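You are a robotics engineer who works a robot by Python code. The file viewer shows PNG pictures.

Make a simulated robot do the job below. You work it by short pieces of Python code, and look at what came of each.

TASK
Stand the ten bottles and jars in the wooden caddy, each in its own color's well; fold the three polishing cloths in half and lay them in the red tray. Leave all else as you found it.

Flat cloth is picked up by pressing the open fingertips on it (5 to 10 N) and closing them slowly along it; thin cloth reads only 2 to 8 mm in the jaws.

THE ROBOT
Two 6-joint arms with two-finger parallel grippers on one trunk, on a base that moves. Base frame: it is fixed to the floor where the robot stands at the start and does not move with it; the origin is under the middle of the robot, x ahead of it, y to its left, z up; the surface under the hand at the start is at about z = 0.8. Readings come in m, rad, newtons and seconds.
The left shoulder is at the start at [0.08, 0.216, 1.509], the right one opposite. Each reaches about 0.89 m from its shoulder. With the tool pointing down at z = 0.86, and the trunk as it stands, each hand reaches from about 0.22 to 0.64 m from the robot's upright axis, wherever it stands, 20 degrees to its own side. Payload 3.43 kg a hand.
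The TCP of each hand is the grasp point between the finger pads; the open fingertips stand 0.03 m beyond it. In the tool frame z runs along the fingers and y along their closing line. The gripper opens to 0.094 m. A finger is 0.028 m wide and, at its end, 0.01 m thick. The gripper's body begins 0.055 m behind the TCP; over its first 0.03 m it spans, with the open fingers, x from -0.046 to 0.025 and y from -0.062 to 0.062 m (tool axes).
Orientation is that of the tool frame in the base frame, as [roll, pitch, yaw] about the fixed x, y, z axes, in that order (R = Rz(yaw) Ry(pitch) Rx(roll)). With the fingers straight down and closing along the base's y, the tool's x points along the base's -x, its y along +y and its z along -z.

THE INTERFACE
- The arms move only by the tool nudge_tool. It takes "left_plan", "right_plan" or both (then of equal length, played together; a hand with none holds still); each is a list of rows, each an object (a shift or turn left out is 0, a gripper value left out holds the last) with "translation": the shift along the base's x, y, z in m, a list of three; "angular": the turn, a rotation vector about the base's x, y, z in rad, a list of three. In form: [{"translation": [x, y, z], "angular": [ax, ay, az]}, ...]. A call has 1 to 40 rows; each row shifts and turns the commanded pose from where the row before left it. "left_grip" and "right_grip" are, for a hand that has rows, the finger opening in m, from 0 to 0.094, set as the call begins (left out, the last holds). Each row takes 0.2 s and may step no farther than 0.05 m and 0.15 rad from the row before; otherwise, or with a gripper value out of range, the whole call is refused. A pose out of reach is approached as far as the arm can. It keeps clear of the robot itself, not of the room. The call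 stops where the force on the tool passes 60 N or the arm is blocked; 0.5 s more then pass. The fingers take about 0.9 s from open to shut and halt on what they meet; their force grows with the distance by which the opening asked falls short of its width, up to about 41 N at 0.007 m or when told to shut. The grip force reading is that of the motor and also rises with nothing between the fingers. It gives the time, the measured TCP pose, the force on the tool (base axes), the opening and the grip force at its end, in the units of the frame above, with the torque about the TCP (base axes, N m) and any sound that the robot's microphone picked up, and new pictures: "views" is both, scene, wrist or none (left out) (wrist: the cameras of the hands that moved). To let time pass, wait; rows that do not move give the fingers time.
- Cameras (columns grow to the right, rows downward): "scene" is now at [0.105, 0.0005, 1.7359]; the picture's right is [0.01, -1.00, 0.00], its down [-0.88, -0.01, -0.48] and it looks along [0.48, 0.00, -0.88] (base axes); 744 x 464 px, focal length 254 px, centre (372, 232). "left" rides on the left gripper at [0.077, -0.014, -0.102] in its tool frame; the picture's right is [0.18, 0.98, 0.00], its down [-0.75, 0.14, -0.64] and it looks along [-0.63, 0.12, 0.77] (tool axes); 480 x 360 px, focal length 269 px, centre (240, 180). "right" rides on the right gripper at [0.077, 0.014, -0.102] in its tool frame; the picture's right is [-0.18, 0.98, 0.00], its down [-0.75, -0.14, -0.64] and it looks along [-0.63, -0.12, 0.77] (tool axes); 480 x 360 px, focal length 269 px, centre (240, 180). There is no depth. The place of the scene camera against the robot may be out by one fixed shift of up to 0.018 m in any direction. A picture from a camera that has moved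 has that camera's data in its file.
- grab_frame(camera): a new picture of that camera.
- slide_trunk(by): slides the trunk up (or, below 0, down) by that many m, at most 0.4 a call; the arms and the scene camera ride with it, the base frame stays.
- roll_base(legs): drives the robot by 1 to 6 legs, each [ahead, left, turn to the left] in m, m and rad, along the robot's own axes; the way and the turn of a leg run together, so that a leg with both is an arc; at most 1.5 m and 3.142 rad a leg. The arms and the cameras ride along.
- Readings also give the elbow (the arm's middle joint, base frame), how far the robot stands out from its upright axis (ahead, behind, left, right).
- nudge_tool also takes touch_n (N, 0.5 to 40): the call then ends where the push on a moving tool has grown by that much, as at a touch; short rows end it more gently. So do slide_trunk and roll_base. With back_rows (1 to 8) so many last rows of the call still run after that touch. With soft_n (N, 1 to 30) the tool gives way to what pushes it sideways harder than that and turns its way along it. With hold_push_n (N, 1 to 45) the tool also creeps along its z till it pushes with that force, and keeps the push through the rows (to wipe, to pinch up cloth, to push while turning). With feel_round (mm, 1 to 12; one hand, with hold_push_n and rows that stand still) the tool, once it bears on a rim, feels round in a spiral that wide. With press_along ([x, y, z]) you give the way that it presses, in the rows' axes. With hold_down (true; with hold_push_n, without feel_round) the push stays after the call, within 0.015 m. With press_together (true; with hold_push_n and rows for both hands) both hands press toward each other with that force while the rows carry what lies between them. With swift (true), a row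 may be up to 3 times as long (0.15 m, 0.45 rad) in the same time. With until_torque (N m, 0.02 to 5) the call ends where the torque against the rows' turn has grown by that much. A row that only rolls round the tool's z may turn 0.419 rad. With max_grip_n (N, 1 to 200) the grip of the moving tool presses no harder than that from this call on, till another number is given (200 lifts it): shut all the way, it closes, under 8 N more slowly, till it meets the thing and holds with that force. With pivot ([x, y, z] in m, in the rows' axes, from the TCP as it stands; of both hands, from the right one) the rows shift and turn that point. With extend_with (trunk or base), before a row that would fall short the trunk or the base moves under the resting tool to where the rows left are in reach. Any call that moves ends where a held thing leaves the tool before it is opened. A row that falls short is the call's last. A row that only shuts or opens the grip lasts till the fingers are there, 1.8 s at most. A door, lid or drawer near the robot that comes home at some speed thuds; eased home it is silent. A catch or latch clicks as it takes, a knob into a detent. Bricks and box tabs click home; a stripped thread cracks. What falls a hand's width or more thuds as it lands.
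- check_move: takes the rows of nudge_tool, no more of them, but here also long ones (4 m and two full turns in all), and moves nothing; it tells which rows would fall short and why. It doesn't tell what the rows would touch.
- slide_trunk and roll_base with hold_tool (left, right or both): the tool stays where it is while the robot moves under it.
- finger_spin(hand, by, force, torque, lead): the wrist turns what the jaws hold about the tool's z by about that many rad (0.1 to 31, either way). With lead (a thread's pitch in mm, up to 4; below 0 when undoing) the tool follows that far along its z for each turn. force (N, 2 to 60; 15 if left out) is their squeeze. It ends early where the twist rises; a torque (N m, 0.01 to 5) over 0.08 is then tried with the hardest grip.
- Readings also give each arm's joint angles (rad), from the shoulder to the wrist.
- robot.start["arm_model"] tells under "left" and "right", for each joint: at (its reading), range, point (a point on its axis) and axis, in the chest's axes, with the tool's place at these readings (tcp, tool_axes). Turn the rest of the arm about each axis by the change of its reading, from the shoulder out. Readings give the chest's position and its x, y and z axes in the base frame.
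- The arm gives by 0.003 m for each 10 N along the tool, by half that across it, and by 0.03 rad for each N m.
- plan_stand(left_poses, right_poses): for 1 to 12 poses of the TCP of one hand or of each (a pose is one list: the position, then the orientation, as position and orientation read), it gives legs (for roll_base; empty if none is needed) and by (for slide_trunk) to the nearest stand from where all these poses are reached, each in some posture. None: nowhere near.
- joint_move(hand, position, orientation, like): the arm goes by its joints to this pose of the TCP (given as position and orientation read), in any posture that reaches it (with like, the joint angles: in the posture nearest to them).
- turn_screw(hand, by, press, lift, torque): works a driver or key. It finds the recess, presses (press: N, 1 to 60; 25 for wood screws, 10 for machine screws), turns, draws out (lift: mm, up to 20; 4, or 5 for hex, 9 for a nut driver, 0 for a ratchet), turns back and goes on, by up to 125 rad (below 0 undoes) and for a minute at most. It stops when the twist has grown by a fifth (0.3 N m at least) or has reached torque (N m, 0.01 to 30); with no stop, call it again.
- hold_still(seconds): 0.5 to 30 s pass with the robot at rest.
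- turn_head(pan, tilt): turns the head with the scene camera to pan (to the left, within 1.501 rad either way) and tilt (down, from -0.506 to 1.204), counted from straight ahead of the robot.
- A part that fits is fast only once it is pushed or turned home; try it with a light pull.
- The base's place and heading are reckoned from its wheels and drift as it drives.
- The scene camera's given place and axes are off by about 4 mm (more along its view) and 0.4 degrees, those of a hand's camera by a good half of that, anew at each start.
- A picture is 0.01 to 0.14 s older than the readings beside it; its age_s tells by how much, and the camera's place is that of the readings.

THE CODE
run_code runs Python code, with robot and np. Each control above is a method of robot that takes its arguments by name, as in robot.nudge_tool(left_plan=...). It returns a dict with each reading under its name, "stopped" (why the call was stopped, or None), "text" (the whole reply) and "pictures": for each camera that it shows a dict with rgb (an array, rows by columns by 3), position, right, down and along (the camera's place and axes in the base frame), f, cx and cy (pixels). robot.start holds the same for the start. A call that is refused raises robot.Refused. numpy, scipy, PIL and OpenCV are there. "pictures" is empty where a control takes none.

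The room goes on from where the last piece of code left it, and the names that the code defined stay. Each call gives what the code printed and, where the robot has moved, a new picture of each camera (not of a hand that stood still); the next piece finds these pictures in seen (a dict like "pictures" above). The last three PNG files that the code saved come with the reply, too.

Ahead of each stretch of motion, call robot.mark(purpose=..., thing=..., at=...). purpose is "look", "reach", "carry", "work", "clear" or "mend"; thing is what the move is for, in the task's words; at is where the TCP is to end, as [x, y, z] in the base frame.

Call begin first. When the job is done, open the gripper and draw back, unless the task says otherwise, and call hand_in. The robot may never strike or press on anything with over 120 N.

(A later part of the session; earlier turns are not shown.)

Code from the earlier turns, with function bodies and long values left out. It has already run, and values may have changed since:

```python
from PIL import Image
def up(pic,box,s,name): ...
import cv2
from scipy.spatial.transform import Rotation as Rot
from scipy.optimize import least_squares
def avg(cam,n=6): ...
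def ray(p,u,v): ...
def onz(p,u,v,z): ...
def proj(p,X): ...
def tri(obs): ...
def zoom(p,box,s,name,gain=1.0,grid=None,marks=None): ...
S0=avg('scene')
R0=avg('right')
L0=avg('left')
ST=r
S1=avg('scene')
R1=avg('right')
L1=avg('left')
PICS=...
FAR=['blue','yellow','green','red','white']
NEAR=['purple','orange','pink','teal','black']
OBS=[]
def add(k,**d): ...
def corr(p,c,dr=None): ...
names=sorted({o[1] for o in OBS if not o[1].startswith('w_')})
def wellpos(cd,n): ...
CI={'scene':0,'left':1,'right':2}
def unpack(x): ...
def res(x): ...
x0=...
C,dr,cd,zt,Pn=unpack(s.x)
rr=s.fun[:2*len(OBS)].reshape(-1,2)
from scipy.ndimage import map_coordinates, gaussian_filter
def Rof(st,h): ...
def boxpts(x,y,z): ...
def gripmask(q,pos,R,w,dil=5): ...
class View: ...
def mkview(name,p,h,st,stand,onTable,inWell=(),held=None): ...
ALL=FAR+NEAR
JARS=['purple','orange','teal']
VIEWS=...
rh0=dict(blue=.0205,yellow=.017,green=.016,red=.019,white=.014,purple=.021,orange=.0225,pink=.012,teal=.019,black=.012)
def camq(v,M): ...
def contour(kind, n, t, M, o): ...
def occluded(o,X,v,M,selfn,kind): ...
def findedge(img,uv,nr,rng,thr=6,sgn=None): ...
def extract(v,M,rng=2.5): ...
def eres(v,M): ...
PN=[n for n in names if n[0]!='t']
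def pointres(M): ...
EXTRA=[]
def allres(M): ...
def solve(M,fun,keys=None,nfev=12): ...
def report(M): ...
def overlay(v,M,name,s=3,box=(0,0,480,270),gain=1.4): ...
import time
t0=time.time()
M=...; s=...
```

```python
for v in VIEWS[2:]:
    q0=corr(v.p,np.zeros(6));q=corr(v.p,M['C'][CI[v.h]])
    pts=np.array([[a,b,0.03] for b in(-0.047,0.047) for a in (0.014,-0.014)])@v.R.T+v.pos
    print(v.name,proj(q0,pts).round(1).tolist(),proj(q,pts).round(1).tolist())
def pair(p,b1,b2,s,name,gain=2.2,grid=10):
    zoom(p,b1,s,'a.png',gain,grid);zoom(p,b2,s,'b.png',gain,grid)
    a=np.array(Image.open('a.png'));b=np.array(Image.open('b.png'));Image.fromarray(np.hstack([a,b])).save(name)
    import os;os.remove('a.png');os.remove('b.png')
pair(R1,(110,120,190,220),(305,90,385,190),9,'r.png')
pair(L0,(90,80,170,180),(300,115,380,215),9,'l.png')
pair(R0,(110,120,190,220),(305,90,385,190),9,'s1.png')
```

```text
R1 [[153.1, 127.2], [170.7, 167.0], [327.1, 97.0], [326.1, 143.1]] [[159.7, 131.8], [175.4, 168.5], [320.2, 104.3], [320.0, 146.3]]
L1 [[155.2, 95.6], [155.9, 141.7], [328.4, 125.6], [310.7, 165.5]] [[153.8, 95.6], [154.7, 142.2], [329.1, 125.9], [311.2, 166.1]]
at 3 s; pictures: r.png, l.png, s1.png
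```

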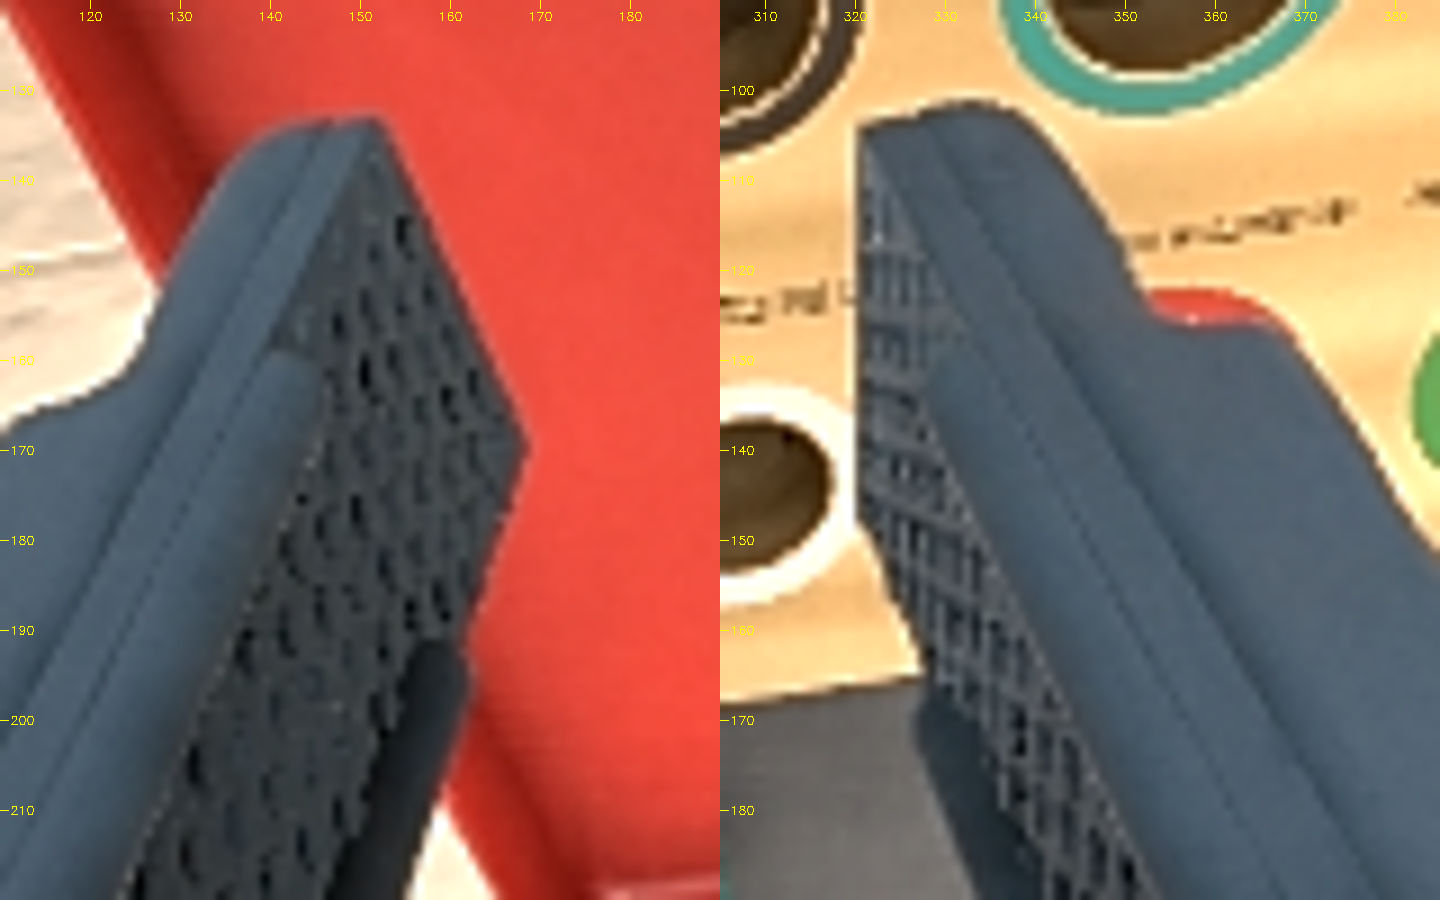

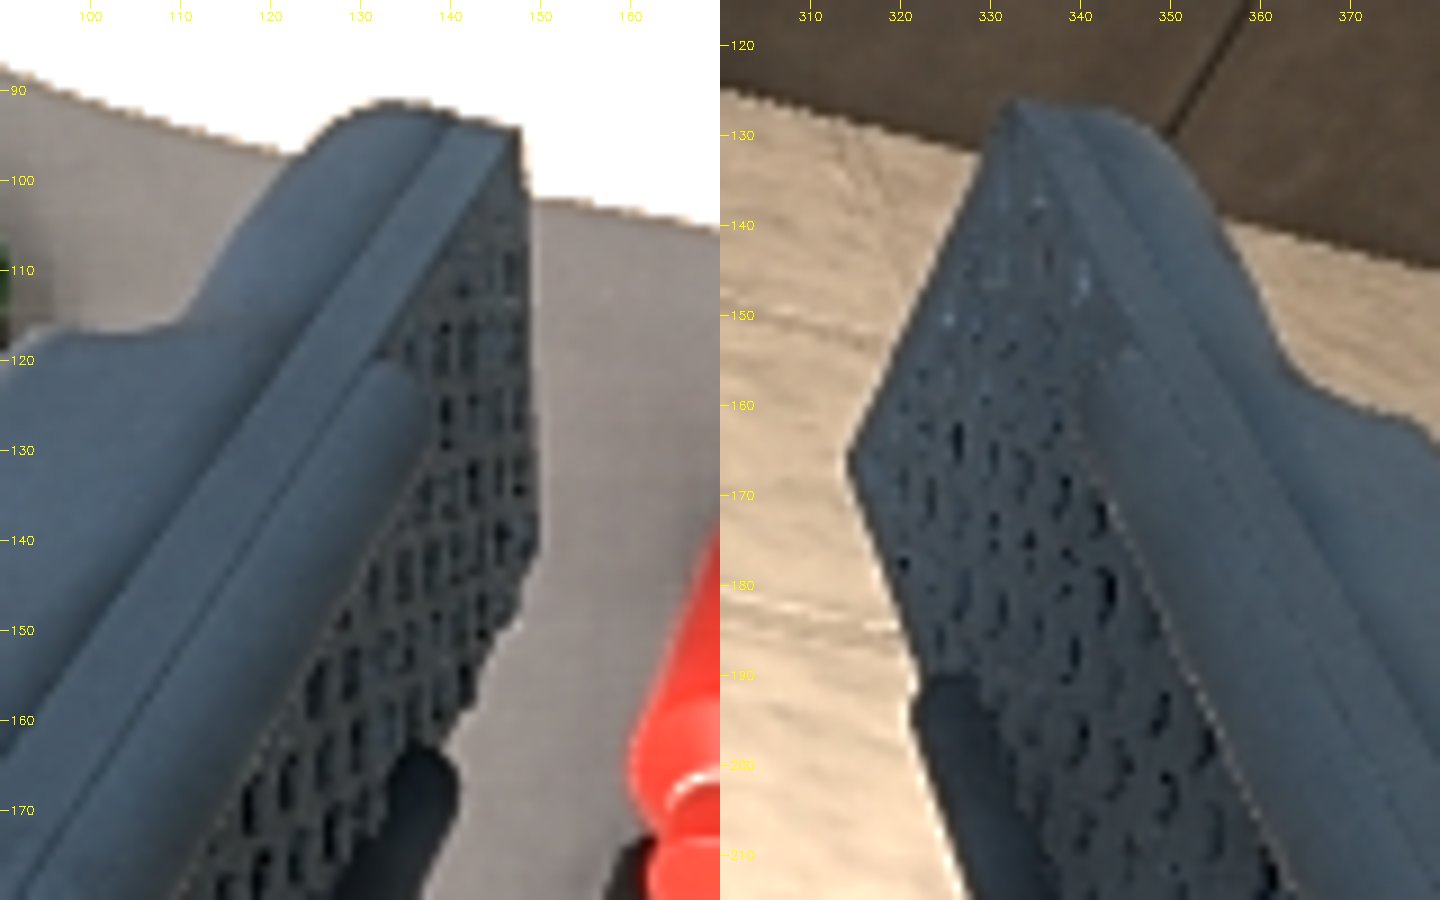

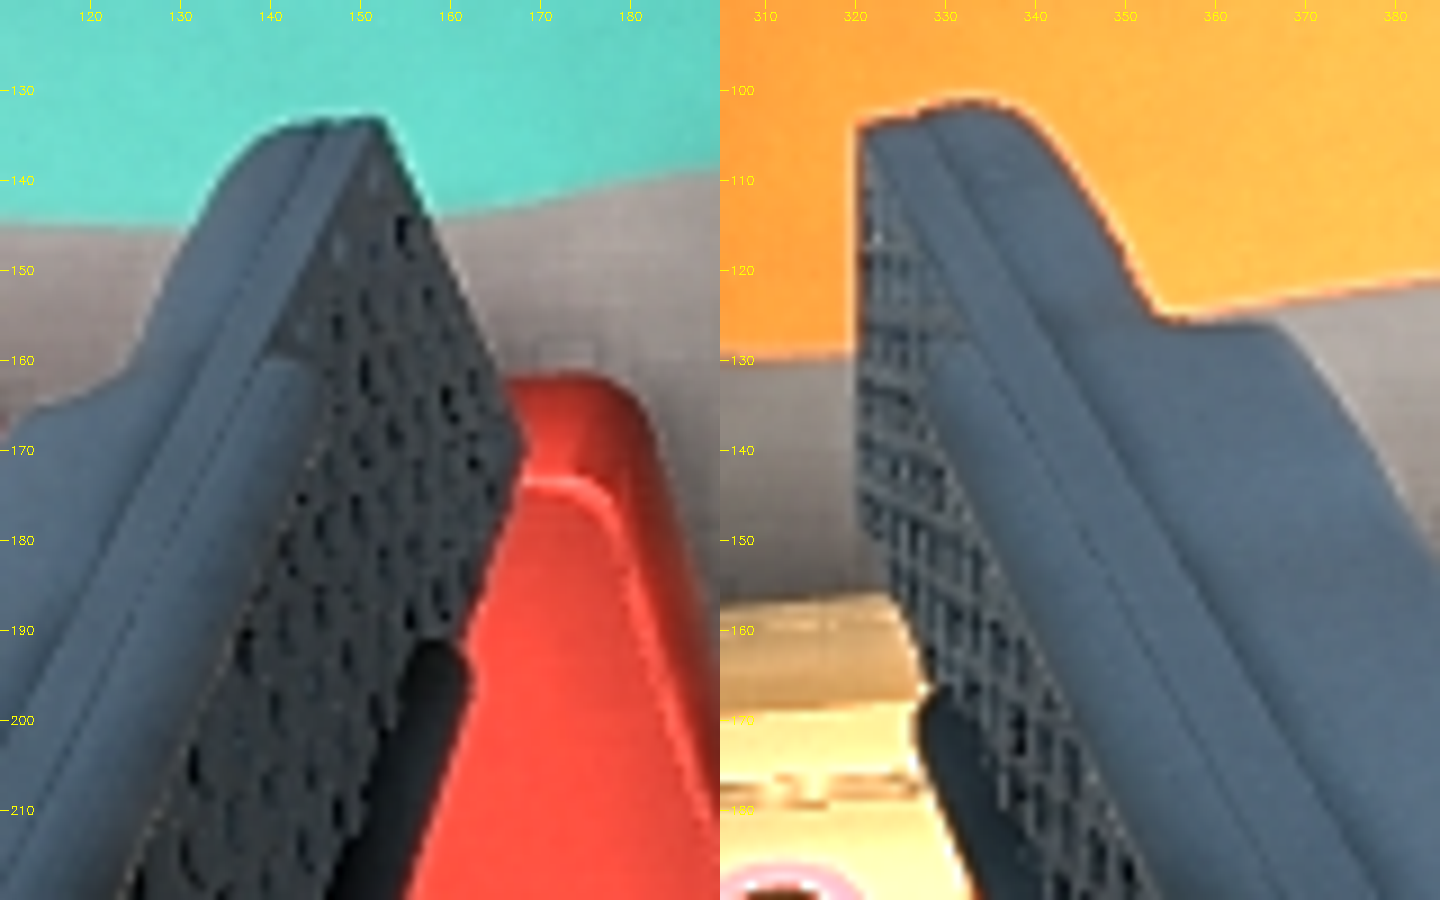

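```python
TIPS={'right':[(0.5+152,133),(168.6,169.6),(320.3,104.2),(320.3,147.3)],'left':[(147.9,94.2),(149.9,141),(332.6,126),(314,165.6)]}
M['fg']=np.array([0.014,0.0495,0.03])
def tipres(M):
    o=[];a,b,c=M['fg']
    for v in VIEWS[2:4]:
        q=corr(v.p,M['C'][CI[v.h]]);pts=np.array([[sa*a,sb*b,c] for sb in(-1,1) for sa in (1,-1)])@v.R.T+v.pos
        o+=list(((proj(q,pts)-np.array(TIPS[v.h]))/0.5).ravel())
    return o+[(a-0.014)/0.0005,(b-0.0495)/0.002,(c-0.03)/0.0005]
EXTRA=[tipres]
def gripmask(q,pos,R,w,dil=5):
    m=np.zeros((360,480),np.uint8)
    bx=[]
    for sg in (1,-1):
        bx.append(boxpts((-0.0145,0.0145),(sg*(w/2+0.002),sg*(w/2+0.013)),(-0.06,0.0305)))
        bx.append(boxpts((-0.0145,0.0145),(sg*(w/2),sg*(w/2+0.013)),(-0.06,0.018)))
        bx.append(boxpts((-0.0145,0.0145),(sg*(w/2),sg*(w/2+0.02)),(-0.06,0.008)))
        bx.append(boxpts((-0.016,0.018),(sg*(w/2),sg*(w/2+0.026)),(-0.06,-0.045)))
    for b in bx:
        uv=proj(q,b@R.T+pos); cv2.fillConvexPoly(m,cv2.convexHull(np.round(uv).astype(np.int32)),1)
    right=(q['position']-pos)@R[:,1]>0
    poly=[(0,246),(60,237),(390,202),(480,192),(480,360),(0,360)] if right else [(0,198),(50,203),(390,237),(480,246),(480,360),(0,360)]
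    cv2.fillPoly(m,[np.array(poly,np.int32)],1)
    return cv2.dilate(m,np.ones((dil,dil),np.uint8))>0
for rng in (1.5,1.5):
    for v in VIEWS: extract(v,M,rng)
    M,s=solve(M,allres,nfev=10);print(s.cost,len(s.fun))
report(M);print(M['fg'],np.round(tipres(M),1))
# well depth from the floor edge seen in R1 / L1
for v,n,pts in [(VIEWS[2],'teal',[(350,91),(360,85),(364.5,76)]),(VIEWS[2],'orange',[(452,75),(466,66),(474.5,54)]),(VIEWS[3],'blue',[(31.5,68),(37,77),(47,83)]),(VIEWS[2],'yellow',[(447,117.5),(442,120.5)])]:
    q=camq(v,M);c=wellpos(M['cd'],n);out=[]
    for u,w in pts:
        zs=np.linspace(0.79,c[2]-0.008,200);d=[abs(np.linalg.norm(onz(q,u,w,z)[:2]-c[:2])-M['h_'+n][0]) for z in zs];out.append(c[2]-zs[np.argmin(d)])
    print(n,'depth',np.round(out,4))
AM=robot.start['arm_model']
def fk(h,qs):
    m=AM[h];R=np.eye(3);t=np.zeros(3);el=None
    for i in range(7):
        if i==2: continue
        a=np.array(m['axis'][i]);p=np.array(m['point'][i]);Ri=Rot.from_rotvec(a/np.linalg.norm(a)*(qs[i]-m['at'][i])).as_matrix()
        if i==3: el=R@p+t
        t=t+R@(p-Ri@p);R=R@Ri
    return R@np.array(m['tcp'])+t,R@np.array(m['tool_axes']).T,el
RD=np.diag([-1.,1,-1])
def Rt(tilt,yaw): return Rot.from_euler('z',yaw).as_matrix()@Rot.from_euler('y',-np.radians(tilt)).as_matrix()@RD
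def ik(h,pos,R,chest,A,q0=None):
    p=A.T@(np.array(pos)-chest);Rr=A.T@R;idx=[0,1,3,4,5,6];q0=np.array(AM[h]['at'] if q0 is None else q0,float)
    def f(x):
        q=np.zeros(7);q[idx]=x;a,b,_=fk(h,q);return np.r_[a-p,0.2*Rot.from_matrix(b@Rr.T).as_rotvec()]
    s=least_squares(f,q0[idx],max_nfev=40);q=np.zeros(7);q[idx]=s.x;rg=np.array(AM[h]['range'])[idx]
    return q,np.linalg.norm(s.fun),np.minimum(s.x-rg[:,0],rg[:,1]-s.x).min()
def reach(h,pos,R,chest,A):
    # fast analytic margins: outer reach (m), wrist bend (rad), elbow (rad)
    W=A.T@(np.array(pos)-0.205*R[:,2]-chest)-[0.0796,0.2156 if h=='left' else -0.2156,0];z=A.T@R[:,2]
    r=np.hypot(W[0],W[1]);d=np.hypot(r,W[2]);L1,L2=0.3643,0.3198
    if d>=L1+L2: return L1+L2-d,0,0
    e=np.arccos(np.clip((d*d-L1*L1-L2*L2)/(2*L1*L2),-1,1));th=np.arctan2(r,-W[2]);t1=th-np.arctan2(L2*np.sin(e),L1+L2*np.cos(e));s_=t1+e+0.116
    f=np.array([np.sin(s_)*W[0]/r,np.sin(s_)*W[1]/r,-np.cos(s_)])
    return L1+L2-d,2.007-np.arccos(f@z),2.5656-(e+0.218)
CH=np.array(ST['chest position']);AX=np.array(ST['chest axes']).T
print(Rt(20,0)[:,2],AX)
for n in ALL:
  b=M['b_'+n];w=wellpos(M['cd'],n);top=M['zt'][0]+b[3]+0.016
  for h in('left','right'):
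    sh=CH+AX@[0.0796,0.2156 if h=='left' else -0.2156,0];out=[]
    for tilt in (10,15,20,25):
        ok=[]
        for zc in np.arange(1.2,1.51,0.01):
            ch=np.r_[CH[:2],zc];good=True
            for P_ in ([b[0],b[1],top],[b[0],b[1],top+0.06],[w[0],w[1],top+0.06],[w[0],w[1],top]):
                yaw=np.arctan2(P_[1]-sh[1],P_[0]-sh[0]);m=reach(h,P_,Rt(tilt,yaw),ch,AX);good&=m[0]>0.015 and m[1]>0.04 and m[2]>0.05
            if good: ok.append(zc)
        out.append((tilt,round(ok[0],2),round(ok[-1],2)) if ok else None)
    print(n,h,[tuple(map(float,o)) if o else None for o in out])
```

```text
59.29950219501286 1261
54.37344256798705 1256
[[-0.0163 -0.007   0.0121  0.0013  0.0027 -0.0027]
 [ 0.0008  0.0001  0.0018  0.002  -0.0012  0.0012]
 [ 0.0018 -0.0005 -0.0121  0.0015  0.002   0.0007]]
[ 0.0001 -0.001   0.0009]
[ 0.7578 -0.1403 -0.0849  0.0618  0.0777  0.8385]
[0.8052]
[0.0065]
blue    well [ 0.807  -0.0204  0.8385] rh [0.0196] bottle [ 0.8944 -0.2001  0.0176  0.1023  0.008 ]
yellow  well [ 0.8018 -0.082   0.8385] rh [0.0172] bottle [0.7951 0.0995 0.0166 0.0923 0.0088]
green   well [ 0.7965 -0.1436  0.8385] rh [0.0155] bottle [0.6757 0.1322 0.0142 0.0984 0.0081]
red     well [ 0.7913 -0.2052  0.8385] rh [0.0194] bottle [0.7109 0.2735 0.0176 0.084  0.0098]
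white   well [ 0.786  -0.2668  0.8385] rh [0.0145] bottle [ 0.899  -0.0434  0.0134  0.0881  0.0077]
purple  well [ 0.7296 -0.0138  0.8385] rh [0.0212] bottle [ 0.8906 -0.1155  0.0184  0.0509  0.0182]
orange  well [ 0.7244 -0.0754  0.8385] rh [0.0227] bottle [0.8389 0.165  0.022  0.0456 0.0217]
pink    well [ 0.7191 -0.137   0.8385] rh [0.0113] bottle [0.5644 0.0426 0.0106 0.0637 0.0079]
teal    well [ 0.7139 -0.1986  0.8385] rh [0.0181] bottle [ 0.8866 -0.2951  0.0162  0.0488  0.0169]
black   well [ 0.7086 -0.2602  0.8385] rh [0.0124] bottle [0.7825 0.2508 0.011  0.0661 0.009 ]
[0.014  0.0493 0.03  ] [-0.3  0.2  0.3 -0.1  0.3  0.2 -0.2 -1.9  0.4 -0.1 -0.3  0.  -0.5 -0.3  0.4  1.   0.  -0.1 -0. ]
teal depth [0.0218 0.0231 0.0247]
orange depth [0.0241 0.0245 0.0237]
blue depth [0.0225 0.0216 0.0231]
yellow depth [0.0247 0.0271]
[ 0.342   0.     -0.9397] [[ 0.996   0.0896 -0.0012]
 [-0.0896  0.996   0.0008]
 [ 0.0012 -0.0006  1.    ]]
blue left [None, None, (20.0, 1.28, 1.32), (25.0, 1.25, 1.36)]
blue right [(10.0, 1.24, 1.35), (15.0, 1.22, 1.39), (20.0, 1.2, 1.42), (25.0, 1.2, 1.44)]
yellow left [(10.0, 1.35, 1.51), (15.0, 1.32, 1.51), (20.0, 1.29, 1.51), (25.0, 1.26, 1.51)]
yellow right [(10.0, 1.27, 1.28), (15.0, 1.25, 1.33), (20.0, 1.22, 1.37), (25.0, 1.2, 1.4)]
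green left [(10.0, 1.4, 1.49), (15.0, 1.37, 1.51), (20.0, 1.35, 1.51), (25.0, 1.32, 1.51)]
green right [(10.0, 1.3, 1.46), (15.0, 1.28, 1.48), (20.0, 1.25, 1.5), (25.0, 1.22, 1.51)]
red left [(10.0, 1.37, 1.43), (15.0, 1.34, 1.46), (20.0, 1.32, 1.48), (25.0, 1.29, 1.49)]
red right [None, None, None, (25.0, 1.22, 1.23)]
white left [(10.0, 1.2, 1.37), (15.0, 1.2, 1.4), (20.0, 1.2, 1.43), (25.0, 1.2, 1.45)]
white right [None, None, (20.0, 1.27, 1.3), (25.0, 1.24, 1.34)]
purple left [None, (15.0, 1.3, 1.34), (20.0, 1.27, 1.37), (25.0, 1.24, 1.39)]
purple right [None, (15.0, 1.24, 1.3), (20.0, 1.22, 1.34), (25.0, 1.2, 1.37)]
orange left [(10.0, 1.31, 1.47), (15.0, 1.29, 1.49), (20.0, 1.26, 1.5), (25.0, 1.23, 1.51)]
orange right [None, None, None, None]
pink left [(10.0, 1.38, 1.51), (15.0, 1.35, 1.51), (20.0, 1.32, 1.51), (25.0, 1.32, 1.51)]
pink right [(10.0, 1.34, 1.51), (15.0, 1.32, 1.51), (20.0, 1.29, 1.51), (25.0, 1.26, 1.51)]
teal left [None, None, None, None]
teal right [(10.0, 1.32, 1.33), (15.0, 1.3, 1.36), (20.0, 1.27, 1.39), (25.0, 1.24, 1.41)]
black left [(10.0, 1.32, 1.46), (15.0, 1.29, 1.48), (20.0, 1.27, 1.5), (25.0, 1.24, 1.51)]
black right [None, None, None, None]
at 3 s; pictures: none, as the robot has not moved
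```

```python
from scipy.spatial.transform import Slerp
LOG=[]
def upd(r,quiet=False):
    global ST
    ST=r;LOG.append({k:v for k,v in r.items() if k!='pictures'})
    if not quiet:
        print('t',r['time_s'],'stopped',r['stopped'],'chest',r['chest position'],[l for l in r['text'].split('\n') if any(w in l.lower() for w in('sound','heard','short','thud','click','felt'))])
    return r
def show(h): print(' ',h,ST[h+'_position'],ST[h+'_orientation'],'F',ST[h+'_force'],'w',ST[h+'_gripper_width'],'g',ST[h+'_grasp_force'],'q',ST[h+'_joint angles'])
def pose(h): return np.array(ST[h+'_position'],float),Rof(ST,h)
def dense(keys,rad=0.04):
    P=[np.array(k[0],float) for k in keys];Rs=Rot.from_matrix([k[1] for k in keys]);n=len(P);sl=Slerp(np.arange(n),Rs)
    pts=[P[0]];us=[0.]
    def line(a,ua,b,ub):
        for t in np.linspace(0,1,41)[1:]: pts.append(a+(b-a)*t);us.append(ua+(ub-ua)*t)
    cur,cu=P[0],0.
    for i in range(1,n-1):
        r_=keys[i][2] if len(keys[i])>2 else rad
        l0=np.linalg.norm(P[i]-P[i-1]);l1=np.linalg.norm(P[i+1]-P[i]);f0=min(r_/(l0+1e-9),0.5 if i>1 else 0.8);f1=min(r_/(l1+1e-9),0.5 if i<n-2 else 0.8)
        a=P[i]+(P[i-1]-P[i])*f0;b=P[i]+(P[i+1]-P[i])*f1;line(cur,cu,a,i-f0)
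        for t in np.linspace(0,1,21)[1:]:
            pts.append((1-t)**2*a+2*t*(1-t)*P[i]+t*t*b);us.append((1-t)**2*(i-f0)+2*t*(1-t)*i+t*t*(i+f1))
        cur,cu=b,i+f1
    line(cur,cu,P[-1],n-1.)
    return np.array(pts),sl(np.clip(us,0,n-1))
def plan(h,keys,v=0.04,w=0.12,n=None,rad=0.04,start=None,ease=True):
    P,Rs=dense([start or pose(h)]+list(keys),rad)
    ds=np.maximum(np.linalg.norm(np.diff(P,axis=0),axis=1)/v,(Rs[1:]*Rs[:-1].inv()).magnitude()/w)+1e-9;S=np.r_[0,np.cumsum(ds)]
    def prof(n):
        k=np.arange(n);return np.minimum(1,np.minimum((k+1)/2.2,(n-k)/2.6)) if ease else np.ones(n)
    m=1
    while prof(m).sum()<S[-1]: m+=1
    m=max(m,n or 0);pr=prof(m);t=np.r_[0,np.cumsum(pr)]/pr.sum()*S[-1];t[-1]=S[-1]
    PP=np.c_[[np.interp(t,S,P[:,i]) for i in range(3)]].T;RR=Slerp(S,Rs)(np.clip(t,0,S[-1]))
    rows=[{'translation':(PP[i+1]-PP[i]).tolist(),'angular':(RR[i+1]*RR[i].inv()).as_rotvec().tolist()} for i in range(m)]
    return rows,PP,RR
def move(left=None,right=None,lg=None,rg=None,v=0.04,w=0.12,rad=0.04,n=None,ease=True,tail=0,quiet=False,**kw):
    K={h:k for h,k in(('left',left),('right',right)) if k}
    m=max([len(plan(h,k,v,w,n,rad,ease=ease)[0]) for h,k in K.items()])
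    a={h+'_plan':plan(h,k,v,w,m,rad,ease=ease)[0]+[{'translation':[0,0,0]}]*tail for h,k in K.items()}
    if lg is not None:a['left_grip']=float(lg)
    if rg is not None:a['right_grip']=float(rg)
    upd(robot.nudge_tool(**a,**kw),quiet)
    if not quiet:
        for h in K: show(h)
    return ST
def mv(h,keys,g=None,**kw): return move(**{h:keys,h[0]+'g':g},**kw)
def chk(h,keys,**kw):
    r=robot.check_move(**{h+'_plan':plan(h,keys,**kw)[0]});return r['text']
def shoulder(h): return np.array(ST['chest position'])+np.array(ST['chest axes']).T@[0.0796,0.2156 if h=='left' else -0.2156,0]
def yawto(h,P): s=shoulder(h);return np.arctan2(P[1]-s[1],P[0]-s[0])
G=np.array([0,0,0.023])
def grasp_pose(n,R):
    b=M['b_'+n];d=0.0055 if n in JARS else 0.0065
    return np.array([b[0],b[1],M['zt'][0]+b[3]-d])-R@G
UP=np.array([0,0,1.])
ON=list(ALL);INW=[]
Rr=Rt(20,yawto('right',M['b_teal']));Pr=grasp_pose('teal',Rr)+0.045*UP
Rl=Rt(20,yawto('left',M['b_red'])-0.2);Pl=grasp_pose('red',Rl)+0.06*UP
print(Pr,Pl);print(chk('right',[(Pr+0.16*UP,Rr)]));print(chk('left',[(Pl,Rl)]))
print(reach('left',Pl,Rl,CH-0.16*UP,AX))
```

```text
[ 0.8787 -0.295   0.9151] [0.7031 0.2727 0.9643]
every row is in reach
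every row is in reach
(np.float64(0.2577157653032227), np.float64(0.14401201615035975), np.float64(0.5465267672663248))
at 3 s; pictures: scene
```

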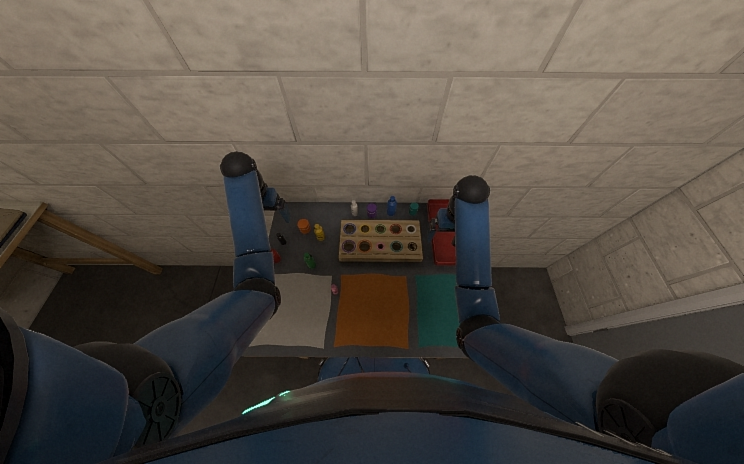

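```python
robot.mark(purpose="reach",thing="teal jar",at=Pr.tolist())
move(left=[(Pl,Rl)],right=[(Pr+0.16*UP,Rr)],lg=0.04,rg=0.056)
def snap(h,held=None,n=4):
    p=avg(h,n);v=mkview(h[0].upper()+str(len(VIEWS)),p,h,ST,1,ON,INW,held);VIEWS.append(v);return v
va=snap('right')
upd(robot.slide_trunk(by=-0.16,hold_tool='left'));show('left');show('right')
vb=snap('right');vc=snap('left')
for v in (va,vb,vc): extract(v,M,4)
overlay(va,M,'s1.png');overlay(vb,M,'r.png');overlay(vc,M,'l.png')
```

```text
t 4.7 stopped None chest [0.1785, -0.0725, 1.5084] []
  left [0.7047, 0.2716, 0.9641] [-3.142, 0.347, -3.035] F [1.1, -0.1, -1.6] w 0.0404 g 0.1 q [0.436, 0.066, 0.0, 1.644, 0.082, -1.374, -0.243]
  right [0.8806, -0.2961, 1.0746] [-3.14, 0.347, 3.138] F [0.1, 0.6, 0.8] w 0.056 g 0.1 q [-0.089, 0.665, 0.0, 1.087, -0.003, -1.405, 0.002]
t 7.5 stopped None chest [0.1788, -0.0726, 1.348] []
  left [0.7057, 0.2715, 0.9643] [-3.142, 0.347, -3.035] F [0.6, -1.0, -1.7] w 0.0404 g 0.1 q [0.435, 0.187, 0.0, 2.019, 0.084, -1.868, -0.201]
  right [0.8805, -0.296, 0.9145] [-3.14, 0.347, 3.138] F [0.0, 0.6, 1.4] w 0.056 g 0.1 q [-0.089, 0.665, 0.0, 1.091, -0.003, -1.407, 0.002]
at 8 s; pictures: scene, right, left, s1.png, r.png, l.png
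```

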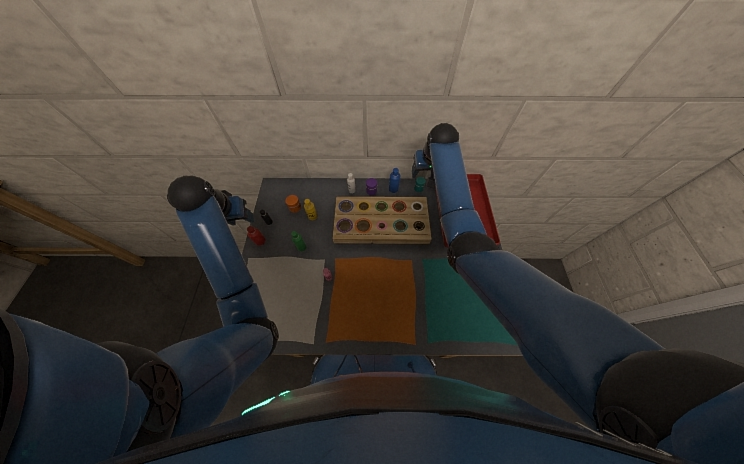

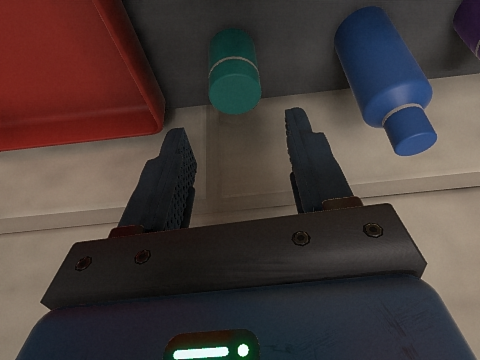

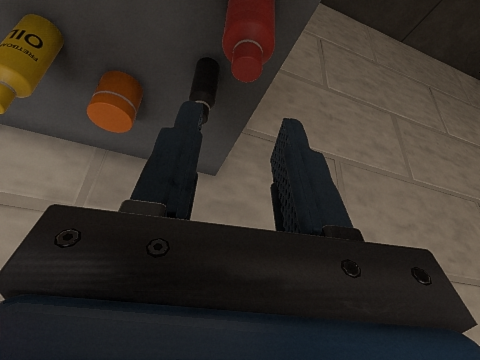

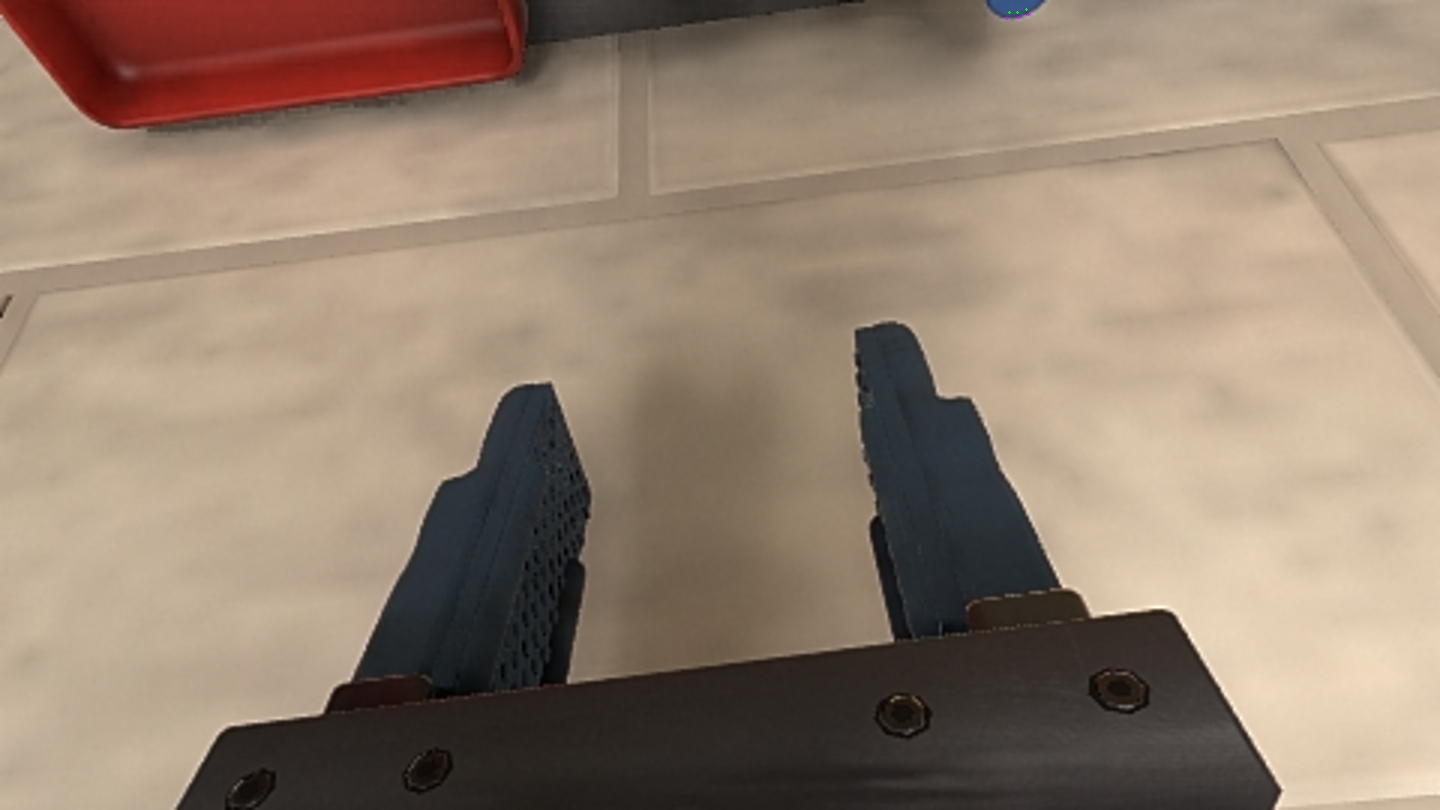

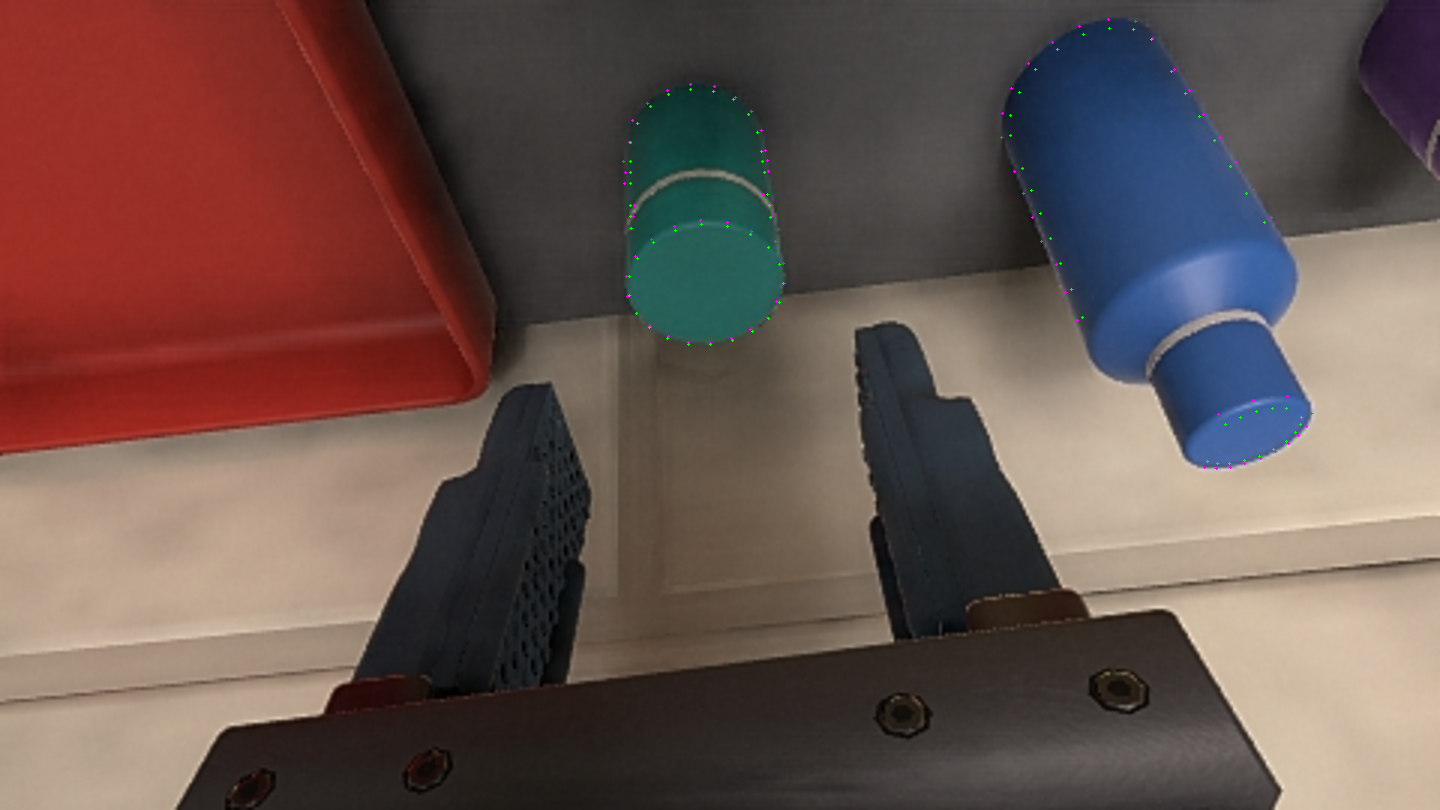

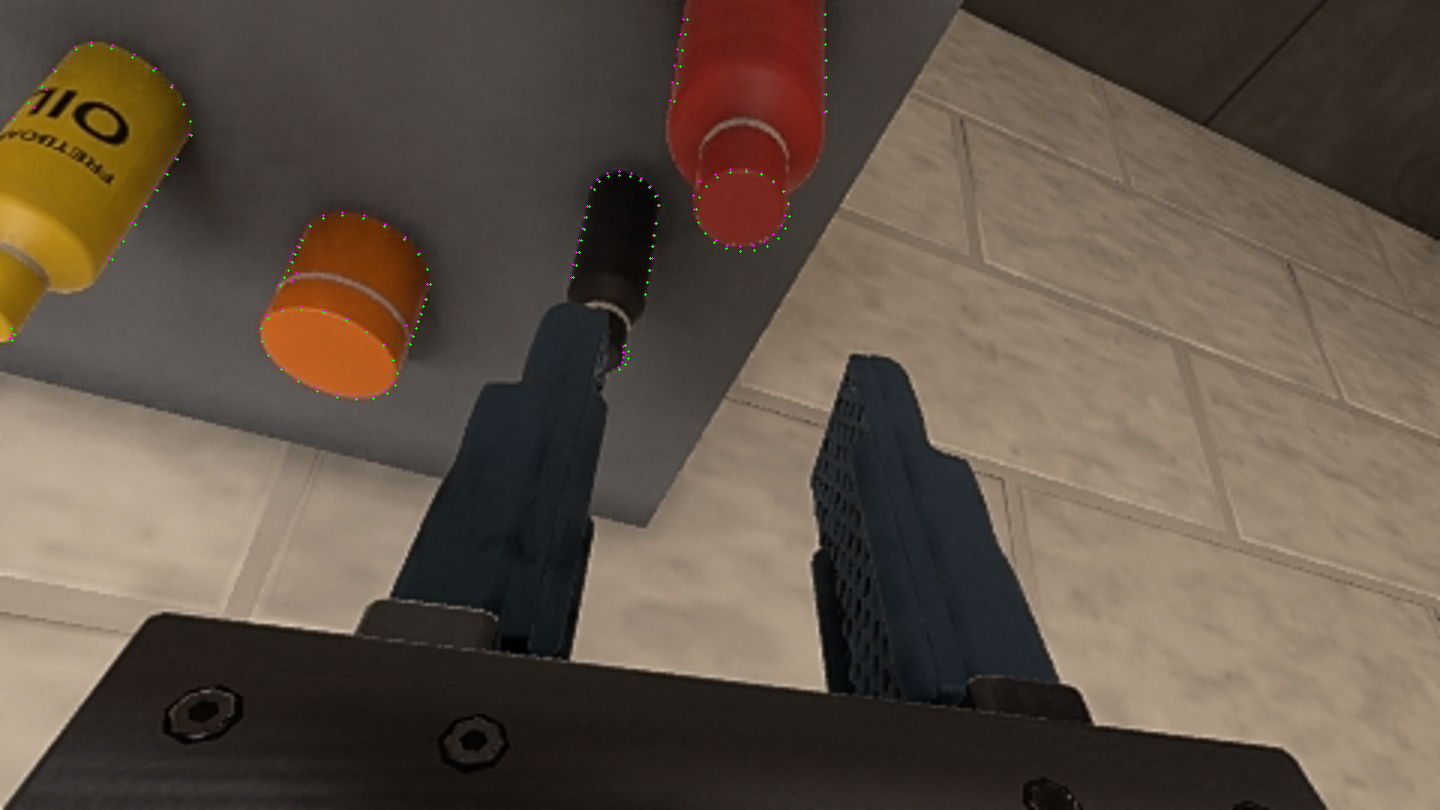

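```python
for v in VIEWS:
    print(v.name,(np.array(v.p['position'])-v.pos)@v.R,np.array(v.p['along'])@v.R,np.array(v.p['right'])@v.R)
r=robot.grab_frame(camera='scene');print([k for k in r]); print(r['text'])
```

```text
R0 [ 0.0773  0.0137 -0.1023] [-0.6325 -0.1187  0.7654] [-0.185   0.9827 -0.0006]
L0 [ 0.0764 -0.0145 -0.1034] [-0.633   0.1183  0.7651] [ 0.1837  0.983  -0.    ]
R1 [ 0.077   0.0135 -0.1024] [-0.6319 -0.118   0.766 ] [-0.1838  0.983  -0.0001]
L1 [ 0.0765 -0.0145 -0.1034] [-0.6322  0.118   0.7659] [ 0.183   0.9831 -0.0004]
R4 [ 0.0771  0.0136 -0.1025] [-0.6326 -0.1185  0.7654] [-0.1843  0.9828 -0.0001]
R5 [ 0.0769  0.0135 -0.1025] [-0.6323 -0.1183  0.7656] [-0.1844  0.9828 -0.0005]
L6 [ 0.0759 -0.0146 -0.1033] [-0.6318  0.1181  0.7661] [ 0.1831  0.9831 -0.0004]
['stopped', 'text', 'taken', 'pictures']
taken
at 8 s; pictures: none, as the robot has not moved
```

```python
M['vp']=np.zeros((len(VIEWS),3))
for i,v in enumerate(VIEWS): v.i=i
def camq(v,M):
    q=corr(v.p,M['C'][CI[v.h]],M['dr'] if v.stand==0 else None)
    if getattr(v,'i',999)<len(M['vp']): q['position']=q['position']+M['vp'][v.i]
    return q
EXTRA=[tipres,lambda M:(M['vp']/0.0004).ravel()]
t0=time.time()
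for rng in (3,1.5):
    for v in VIEWS: extract(v,M,rng if v.i>3 else 1.5)
    M,s=solve(M,allres,nfev=10);print(s.cost,len(s.fun),time.time()-t0)
report(M);print(M['vp'],M['fg'])
overlay(vb,M,'r.png');overlay(vc,M,'l.png')
def gridbox(x,y,z,n=(3,3,3)): return boxpts(np.linspace(*x,n[0]),np.linspace(*y,n[1]),np.linspace(*z,n[2]))
def handpts(w,h):
    d={}
    d['finger']=np.vstack([gridbox((-0.014,0.014),(s*(w/2+0.002),s*(w/2+0.012)),(0.008,0.03),(5,2,3)) for s in(1,-1)]+[gridbox((-0.014,0.014),(s*w/2,s*(w/2+0.02)),(-0.055,0.01),(3,3,6)) for s in(1,-1)])
    d['body']=gridbox((-0.046,0.025),(-0.066,0.066),(-0.12,-0.055),(7,12,3))
    yc=0.014 if h=='right' else -0.014
    d['cam']=gridbox((0.045,0.11),(yc-0.03,yc+0.03),(-0.13,-0.085),(6,6,3))
    return d
def clear(h,keys,w,held=None,skip=(),start=None,rad=0.04):
    P,Rs=dense([start or pose(h)]+list(keys),rad);P=P[::2];Rm=Rs.as_matrix()[::2];parts=handpts(w,h);zt=M['zt'][0];cd=M['cd'];out={}
    if held is not None: parts['held']=held
    for pn,pts in parts.items():
        X=np.einsum('nij,kj->nki',Rm,pts)+P[:,None]
        def box(a,b,ah,bh,z1): return np.linalg.norm(np.maximum(np.stack([abs(a)-ah,abs(b)-bh,X[...,2]-z1],-1),0),axis=-1).min()
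        for n in ON+INW:
            if n in skip: continue
            x,y,R_,H,rc=M['b_'+n];z0=zt
            if n in INW: x,y,_=wellpos(cd,n);z0=cd[5]-0.024
            rr=np.hypot(X[...,0]-x,X[...,1]-y)
            out[pn,n]=min(np.hypot(np.maximum(rr-R_,0),np.maximum(X[...,2]-z0-0.8*H,0)).min(),np.hypot(np.maximum(rr-rc,0),np.maximum(X[...,2]-z0-H,0)).min())
        c,s_=np.cos(cd[2]),np.sin(cd[2]);dx=X[...,0]-cd[0];dy=X[...,1]-cd[1];a=c*dx+s_*dy;b=-s_*dx+c*dy
        out[pn,'caddy']=box(a+0.004,b,0.086,0.16,cd[5]);out[pn,'wall']=(0.205-a).min();out[pn,'tray']=box(a-0.05,b+0.29,0.15,0.095,zt+0.035)
    return [(k,round(float(d),4)) for k,d in sorted(out.items(),key=lambda t:t[1])[:4]]
print(grasp_pose('teal',Rr),pose('right')[0]);print(clear('right',[(grasp_pose('teal',Rr),Rr)],0.056,skip=['teal']))
```

```text
76.58934680799686 1482 4.4762043952941895
70.68125916850246 1497 10.407196044921875
[[-0.0157 -0.0072  0.0136  0.001   0.0023 -0.0026]
 [ 0.0009 -0.      0.0029  0.002  -0.002   0.0005]
 [ 0.0018 -0.0006 -0.0109  0.0018  0.0021  0.0008]]
[ 0.0004 -0.0009  0.0005]
[ 0.7581 -0.1405 -0.0852  0.0618  0.0776  0.8376]
[0.8041]
[0.0065]
blue    well [ 0.8072 -0.0208  0.8376] rh [0.0196] bottle [ 0.8949 -0.2009  0.0189  0.1027  0.0098]
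yellow  well [ 0.802  -0.0823  0.8376] rh [0.0172] bottle [0.7953 0.0993 0.0166 0.0927 0.0088]
green   well [ 0.7967 -0.1438  0.8376] rh [0.0155] bottle [0.6758 0.1318 0.0142 0.0985 0.0081]
red     well [ 0.7915 -0.2054  0.8376] rh [0.0196] bottle [0.7118 0.273  0.0179 0.0834 0.0098]
white   well [ 0.7862 -0.2669  0.8376] rh [0.0144] bottle [ 0.8993 -0.0437  0.0135  0.0883  0.0077]
purple  well [ 0.7299 -0.0142  0.8376] rh [0.0211] bottle [ 0.8916 -0.1159  0.0189  0.0497  0.0192]
orange  well [ 0.7246 -0.0757  0.8376] rh [0.0226] bottle [0.8391 0.1647 0.022  0.0458 0.0217]
pink    well [ 0.7194 -0.1372  0.8376] rh [0.0113] bottle [0.565  0.0426 0.0106 0.0638 0.0079]
teal    well [ 0.7141 -0.1988  0.8376] rh [0.018] bottle [ 0.8869 -0.2952  0.0165  0.0489  0.017 ]
black   well [ 0.7089 -0.2603  0.8376] rh [0.0124] bottle [0.7828 0.2505 0.0113 0.0667 0.0087]
[[-0.0004  0.0001 -0.0001]
 [-0.001  -0.     -0.0001]
 [-0.0002  0.     -0.0002]
 [-0.0004 -0.0001 -0.0001]
 [-0.      0.     -0.    ]
 [ 0.     -0.      0.    ]
 [-0.0001  0.0001  0.0001]] [0.0139 0.049  0.03  ]
[ 0.879  -0.2952  0.8691] [ 0.8805 -0.296   0.9145]
[(('finger', 'tray'), 0.011), (('finger', 'blue'), 0.0275), (('body', 'blue'), 0.0306), (('body', 'wall'), 0.04)]
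at 8 s; pictures: r.png, l.png
```

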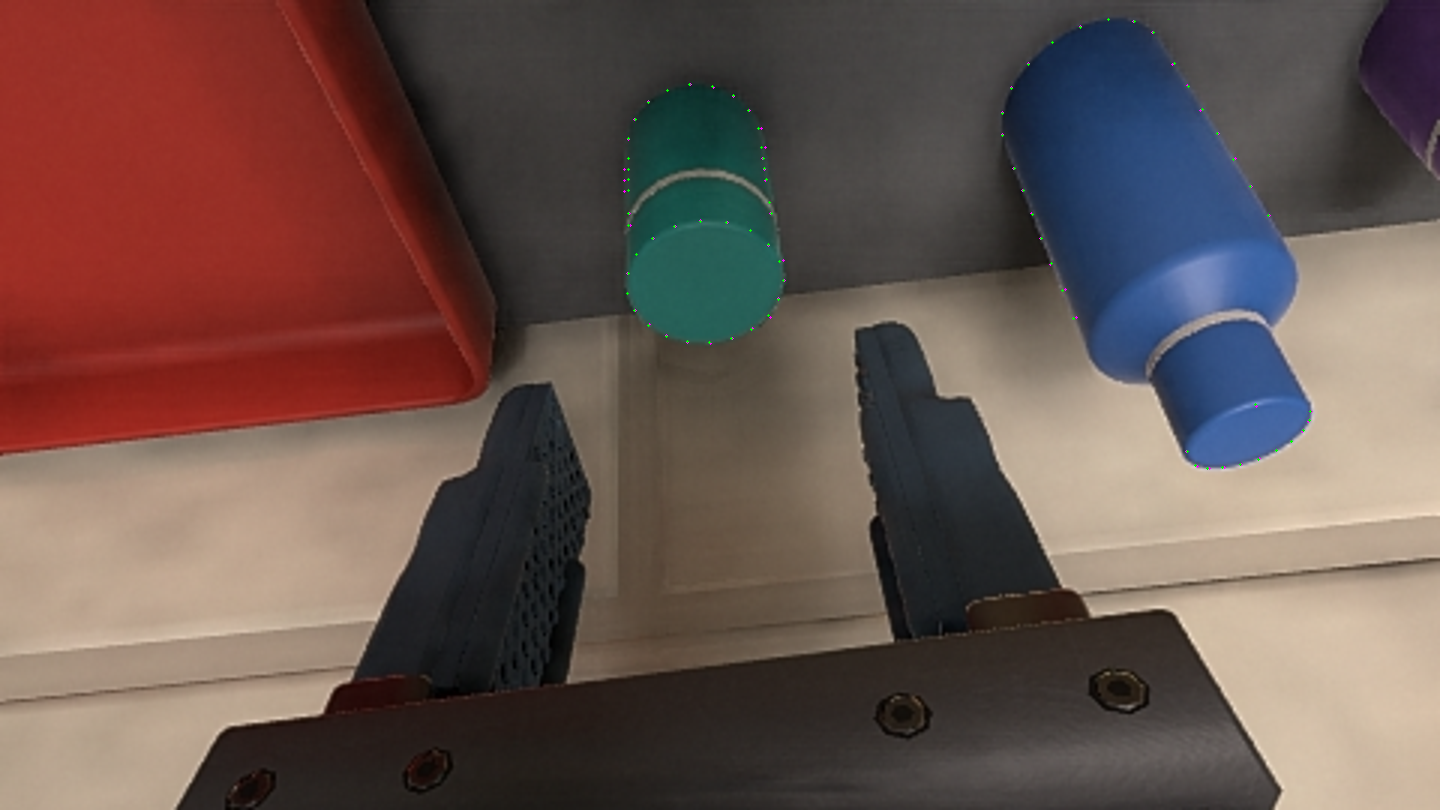

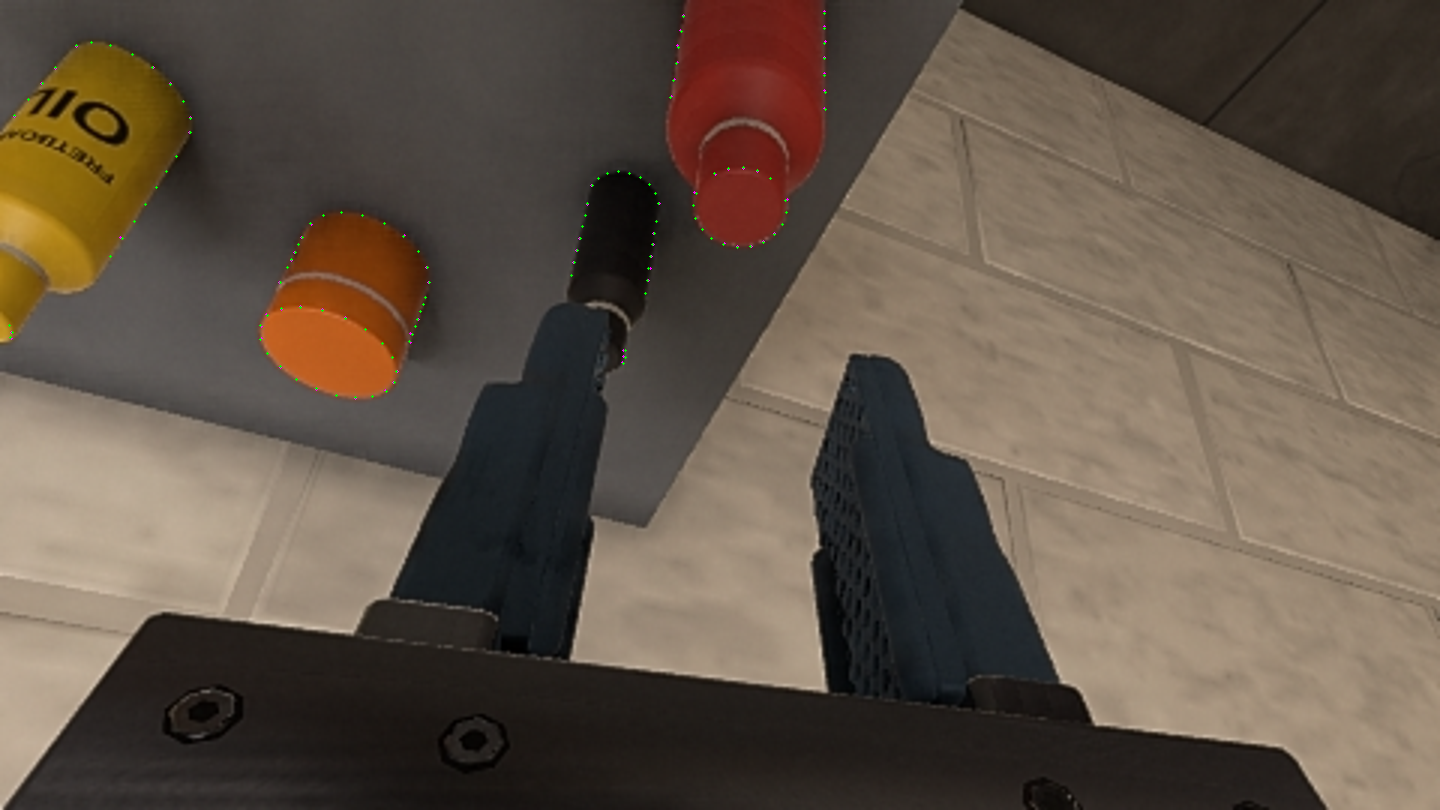

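```python
Z1=[{'translation':[0,0,0]}]
def grip(h,g,f=None,rows=1,quiet=False):
    kw={h+'_plan':Z1*rows,h+'_grip':float(g)}
    if f: kw['max_grip_n']=f
    upd(robot.nudge_tool(**kw),quiet)
    if not quiet: show(h)
Pg=grasp_pose('teal',Rr)
robot.mark(purpose="reach",thing="teal jar",at=Pg.tolist())
mv('right',[(Pg,Rr)],v=0.025)
grip('right',0,15)
print(ST['text'])
pg=avg('right',4);zoom(pg,(120,30,360,230),5,'r.png',1.6,20)
```

```text
t 8.7 stopped None chest [0.1786, -0.0725, 1.3483] []
  right [0.8789, -0.2951, 0.8686] [-3.14, 0.347, 3.138] F [-0.3, 1.5, 1.4] w 0.056 g 0.0 q [-0.091, 0.66, 0.0, 0.955, -0.003, -1.267, 0.003]
t 11.3 stopped None chest [0.1785, -0.0726, 1.3483] []
  right [0.879, -0.2952, 0.8692] [-3.138, 0.351, 3.138] F [-1.4, 0.6, 2.4] w 0.0331 g 12.3 q [-0.091, 0.658, 0.0, 0.96, -0.005, -1.265, 0.005]
time_s: 11.3
left_position: [0.7053, 0.2714, 0.9638]
left_orientation: [-3.142, 0.346, -3.035]
left_force: [0.7, -1.2, -1.5]
left_mean force: [0.54, -1.09, -1.52]
left_torque: [0.02, 0.19, 0.12]
left_gripper_width: 0.0404
left_grasp_force: 0.1
left_joint angles: [0.435, 0.185, 0.0, 2.018, 0.084, -1.864, -0.201]
left_elbow: [0.374, 0.17, 0.999]
right_position: [0.879, -0.2952, 0.8692]
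right_orientation: [-3.138, 0.351, 3.138]
right_force: [-1.4, 0.6, 2.4]
right_mean force: [-0.54, 1.1, 1.55]
right_torque: [-0.17, 0.09, -0.09]
right_gripper_width: 0.0331
right_grasp_force: 12.3
right_joint angles: [-0.091, 0.658, 0.0, 0.96, -0.005, -1.265, 0.005]
right_elbow: [0.489, -0.294, 1.084]
right joints allow a turn about the tool's z of: [2.967, -2.967]
trunk travel left (down, up): [-0.68, 0.16]
robot x, y, heading: [0.1803, -0.0718, -0.095]
stands out: [0.74, 0.36, 0.44, 0.37]
chest position: [0.1785, -0.0726, 1.3483]
chest axes: [[0.996, -0.0898, -0.0001], [0.0898, 0.996, 0.0], [0.0001, 0.0, 1.0]]
head pan, tilt: [0.007, 1.066]
at 11 s; pictures: scene, right, r.png
```

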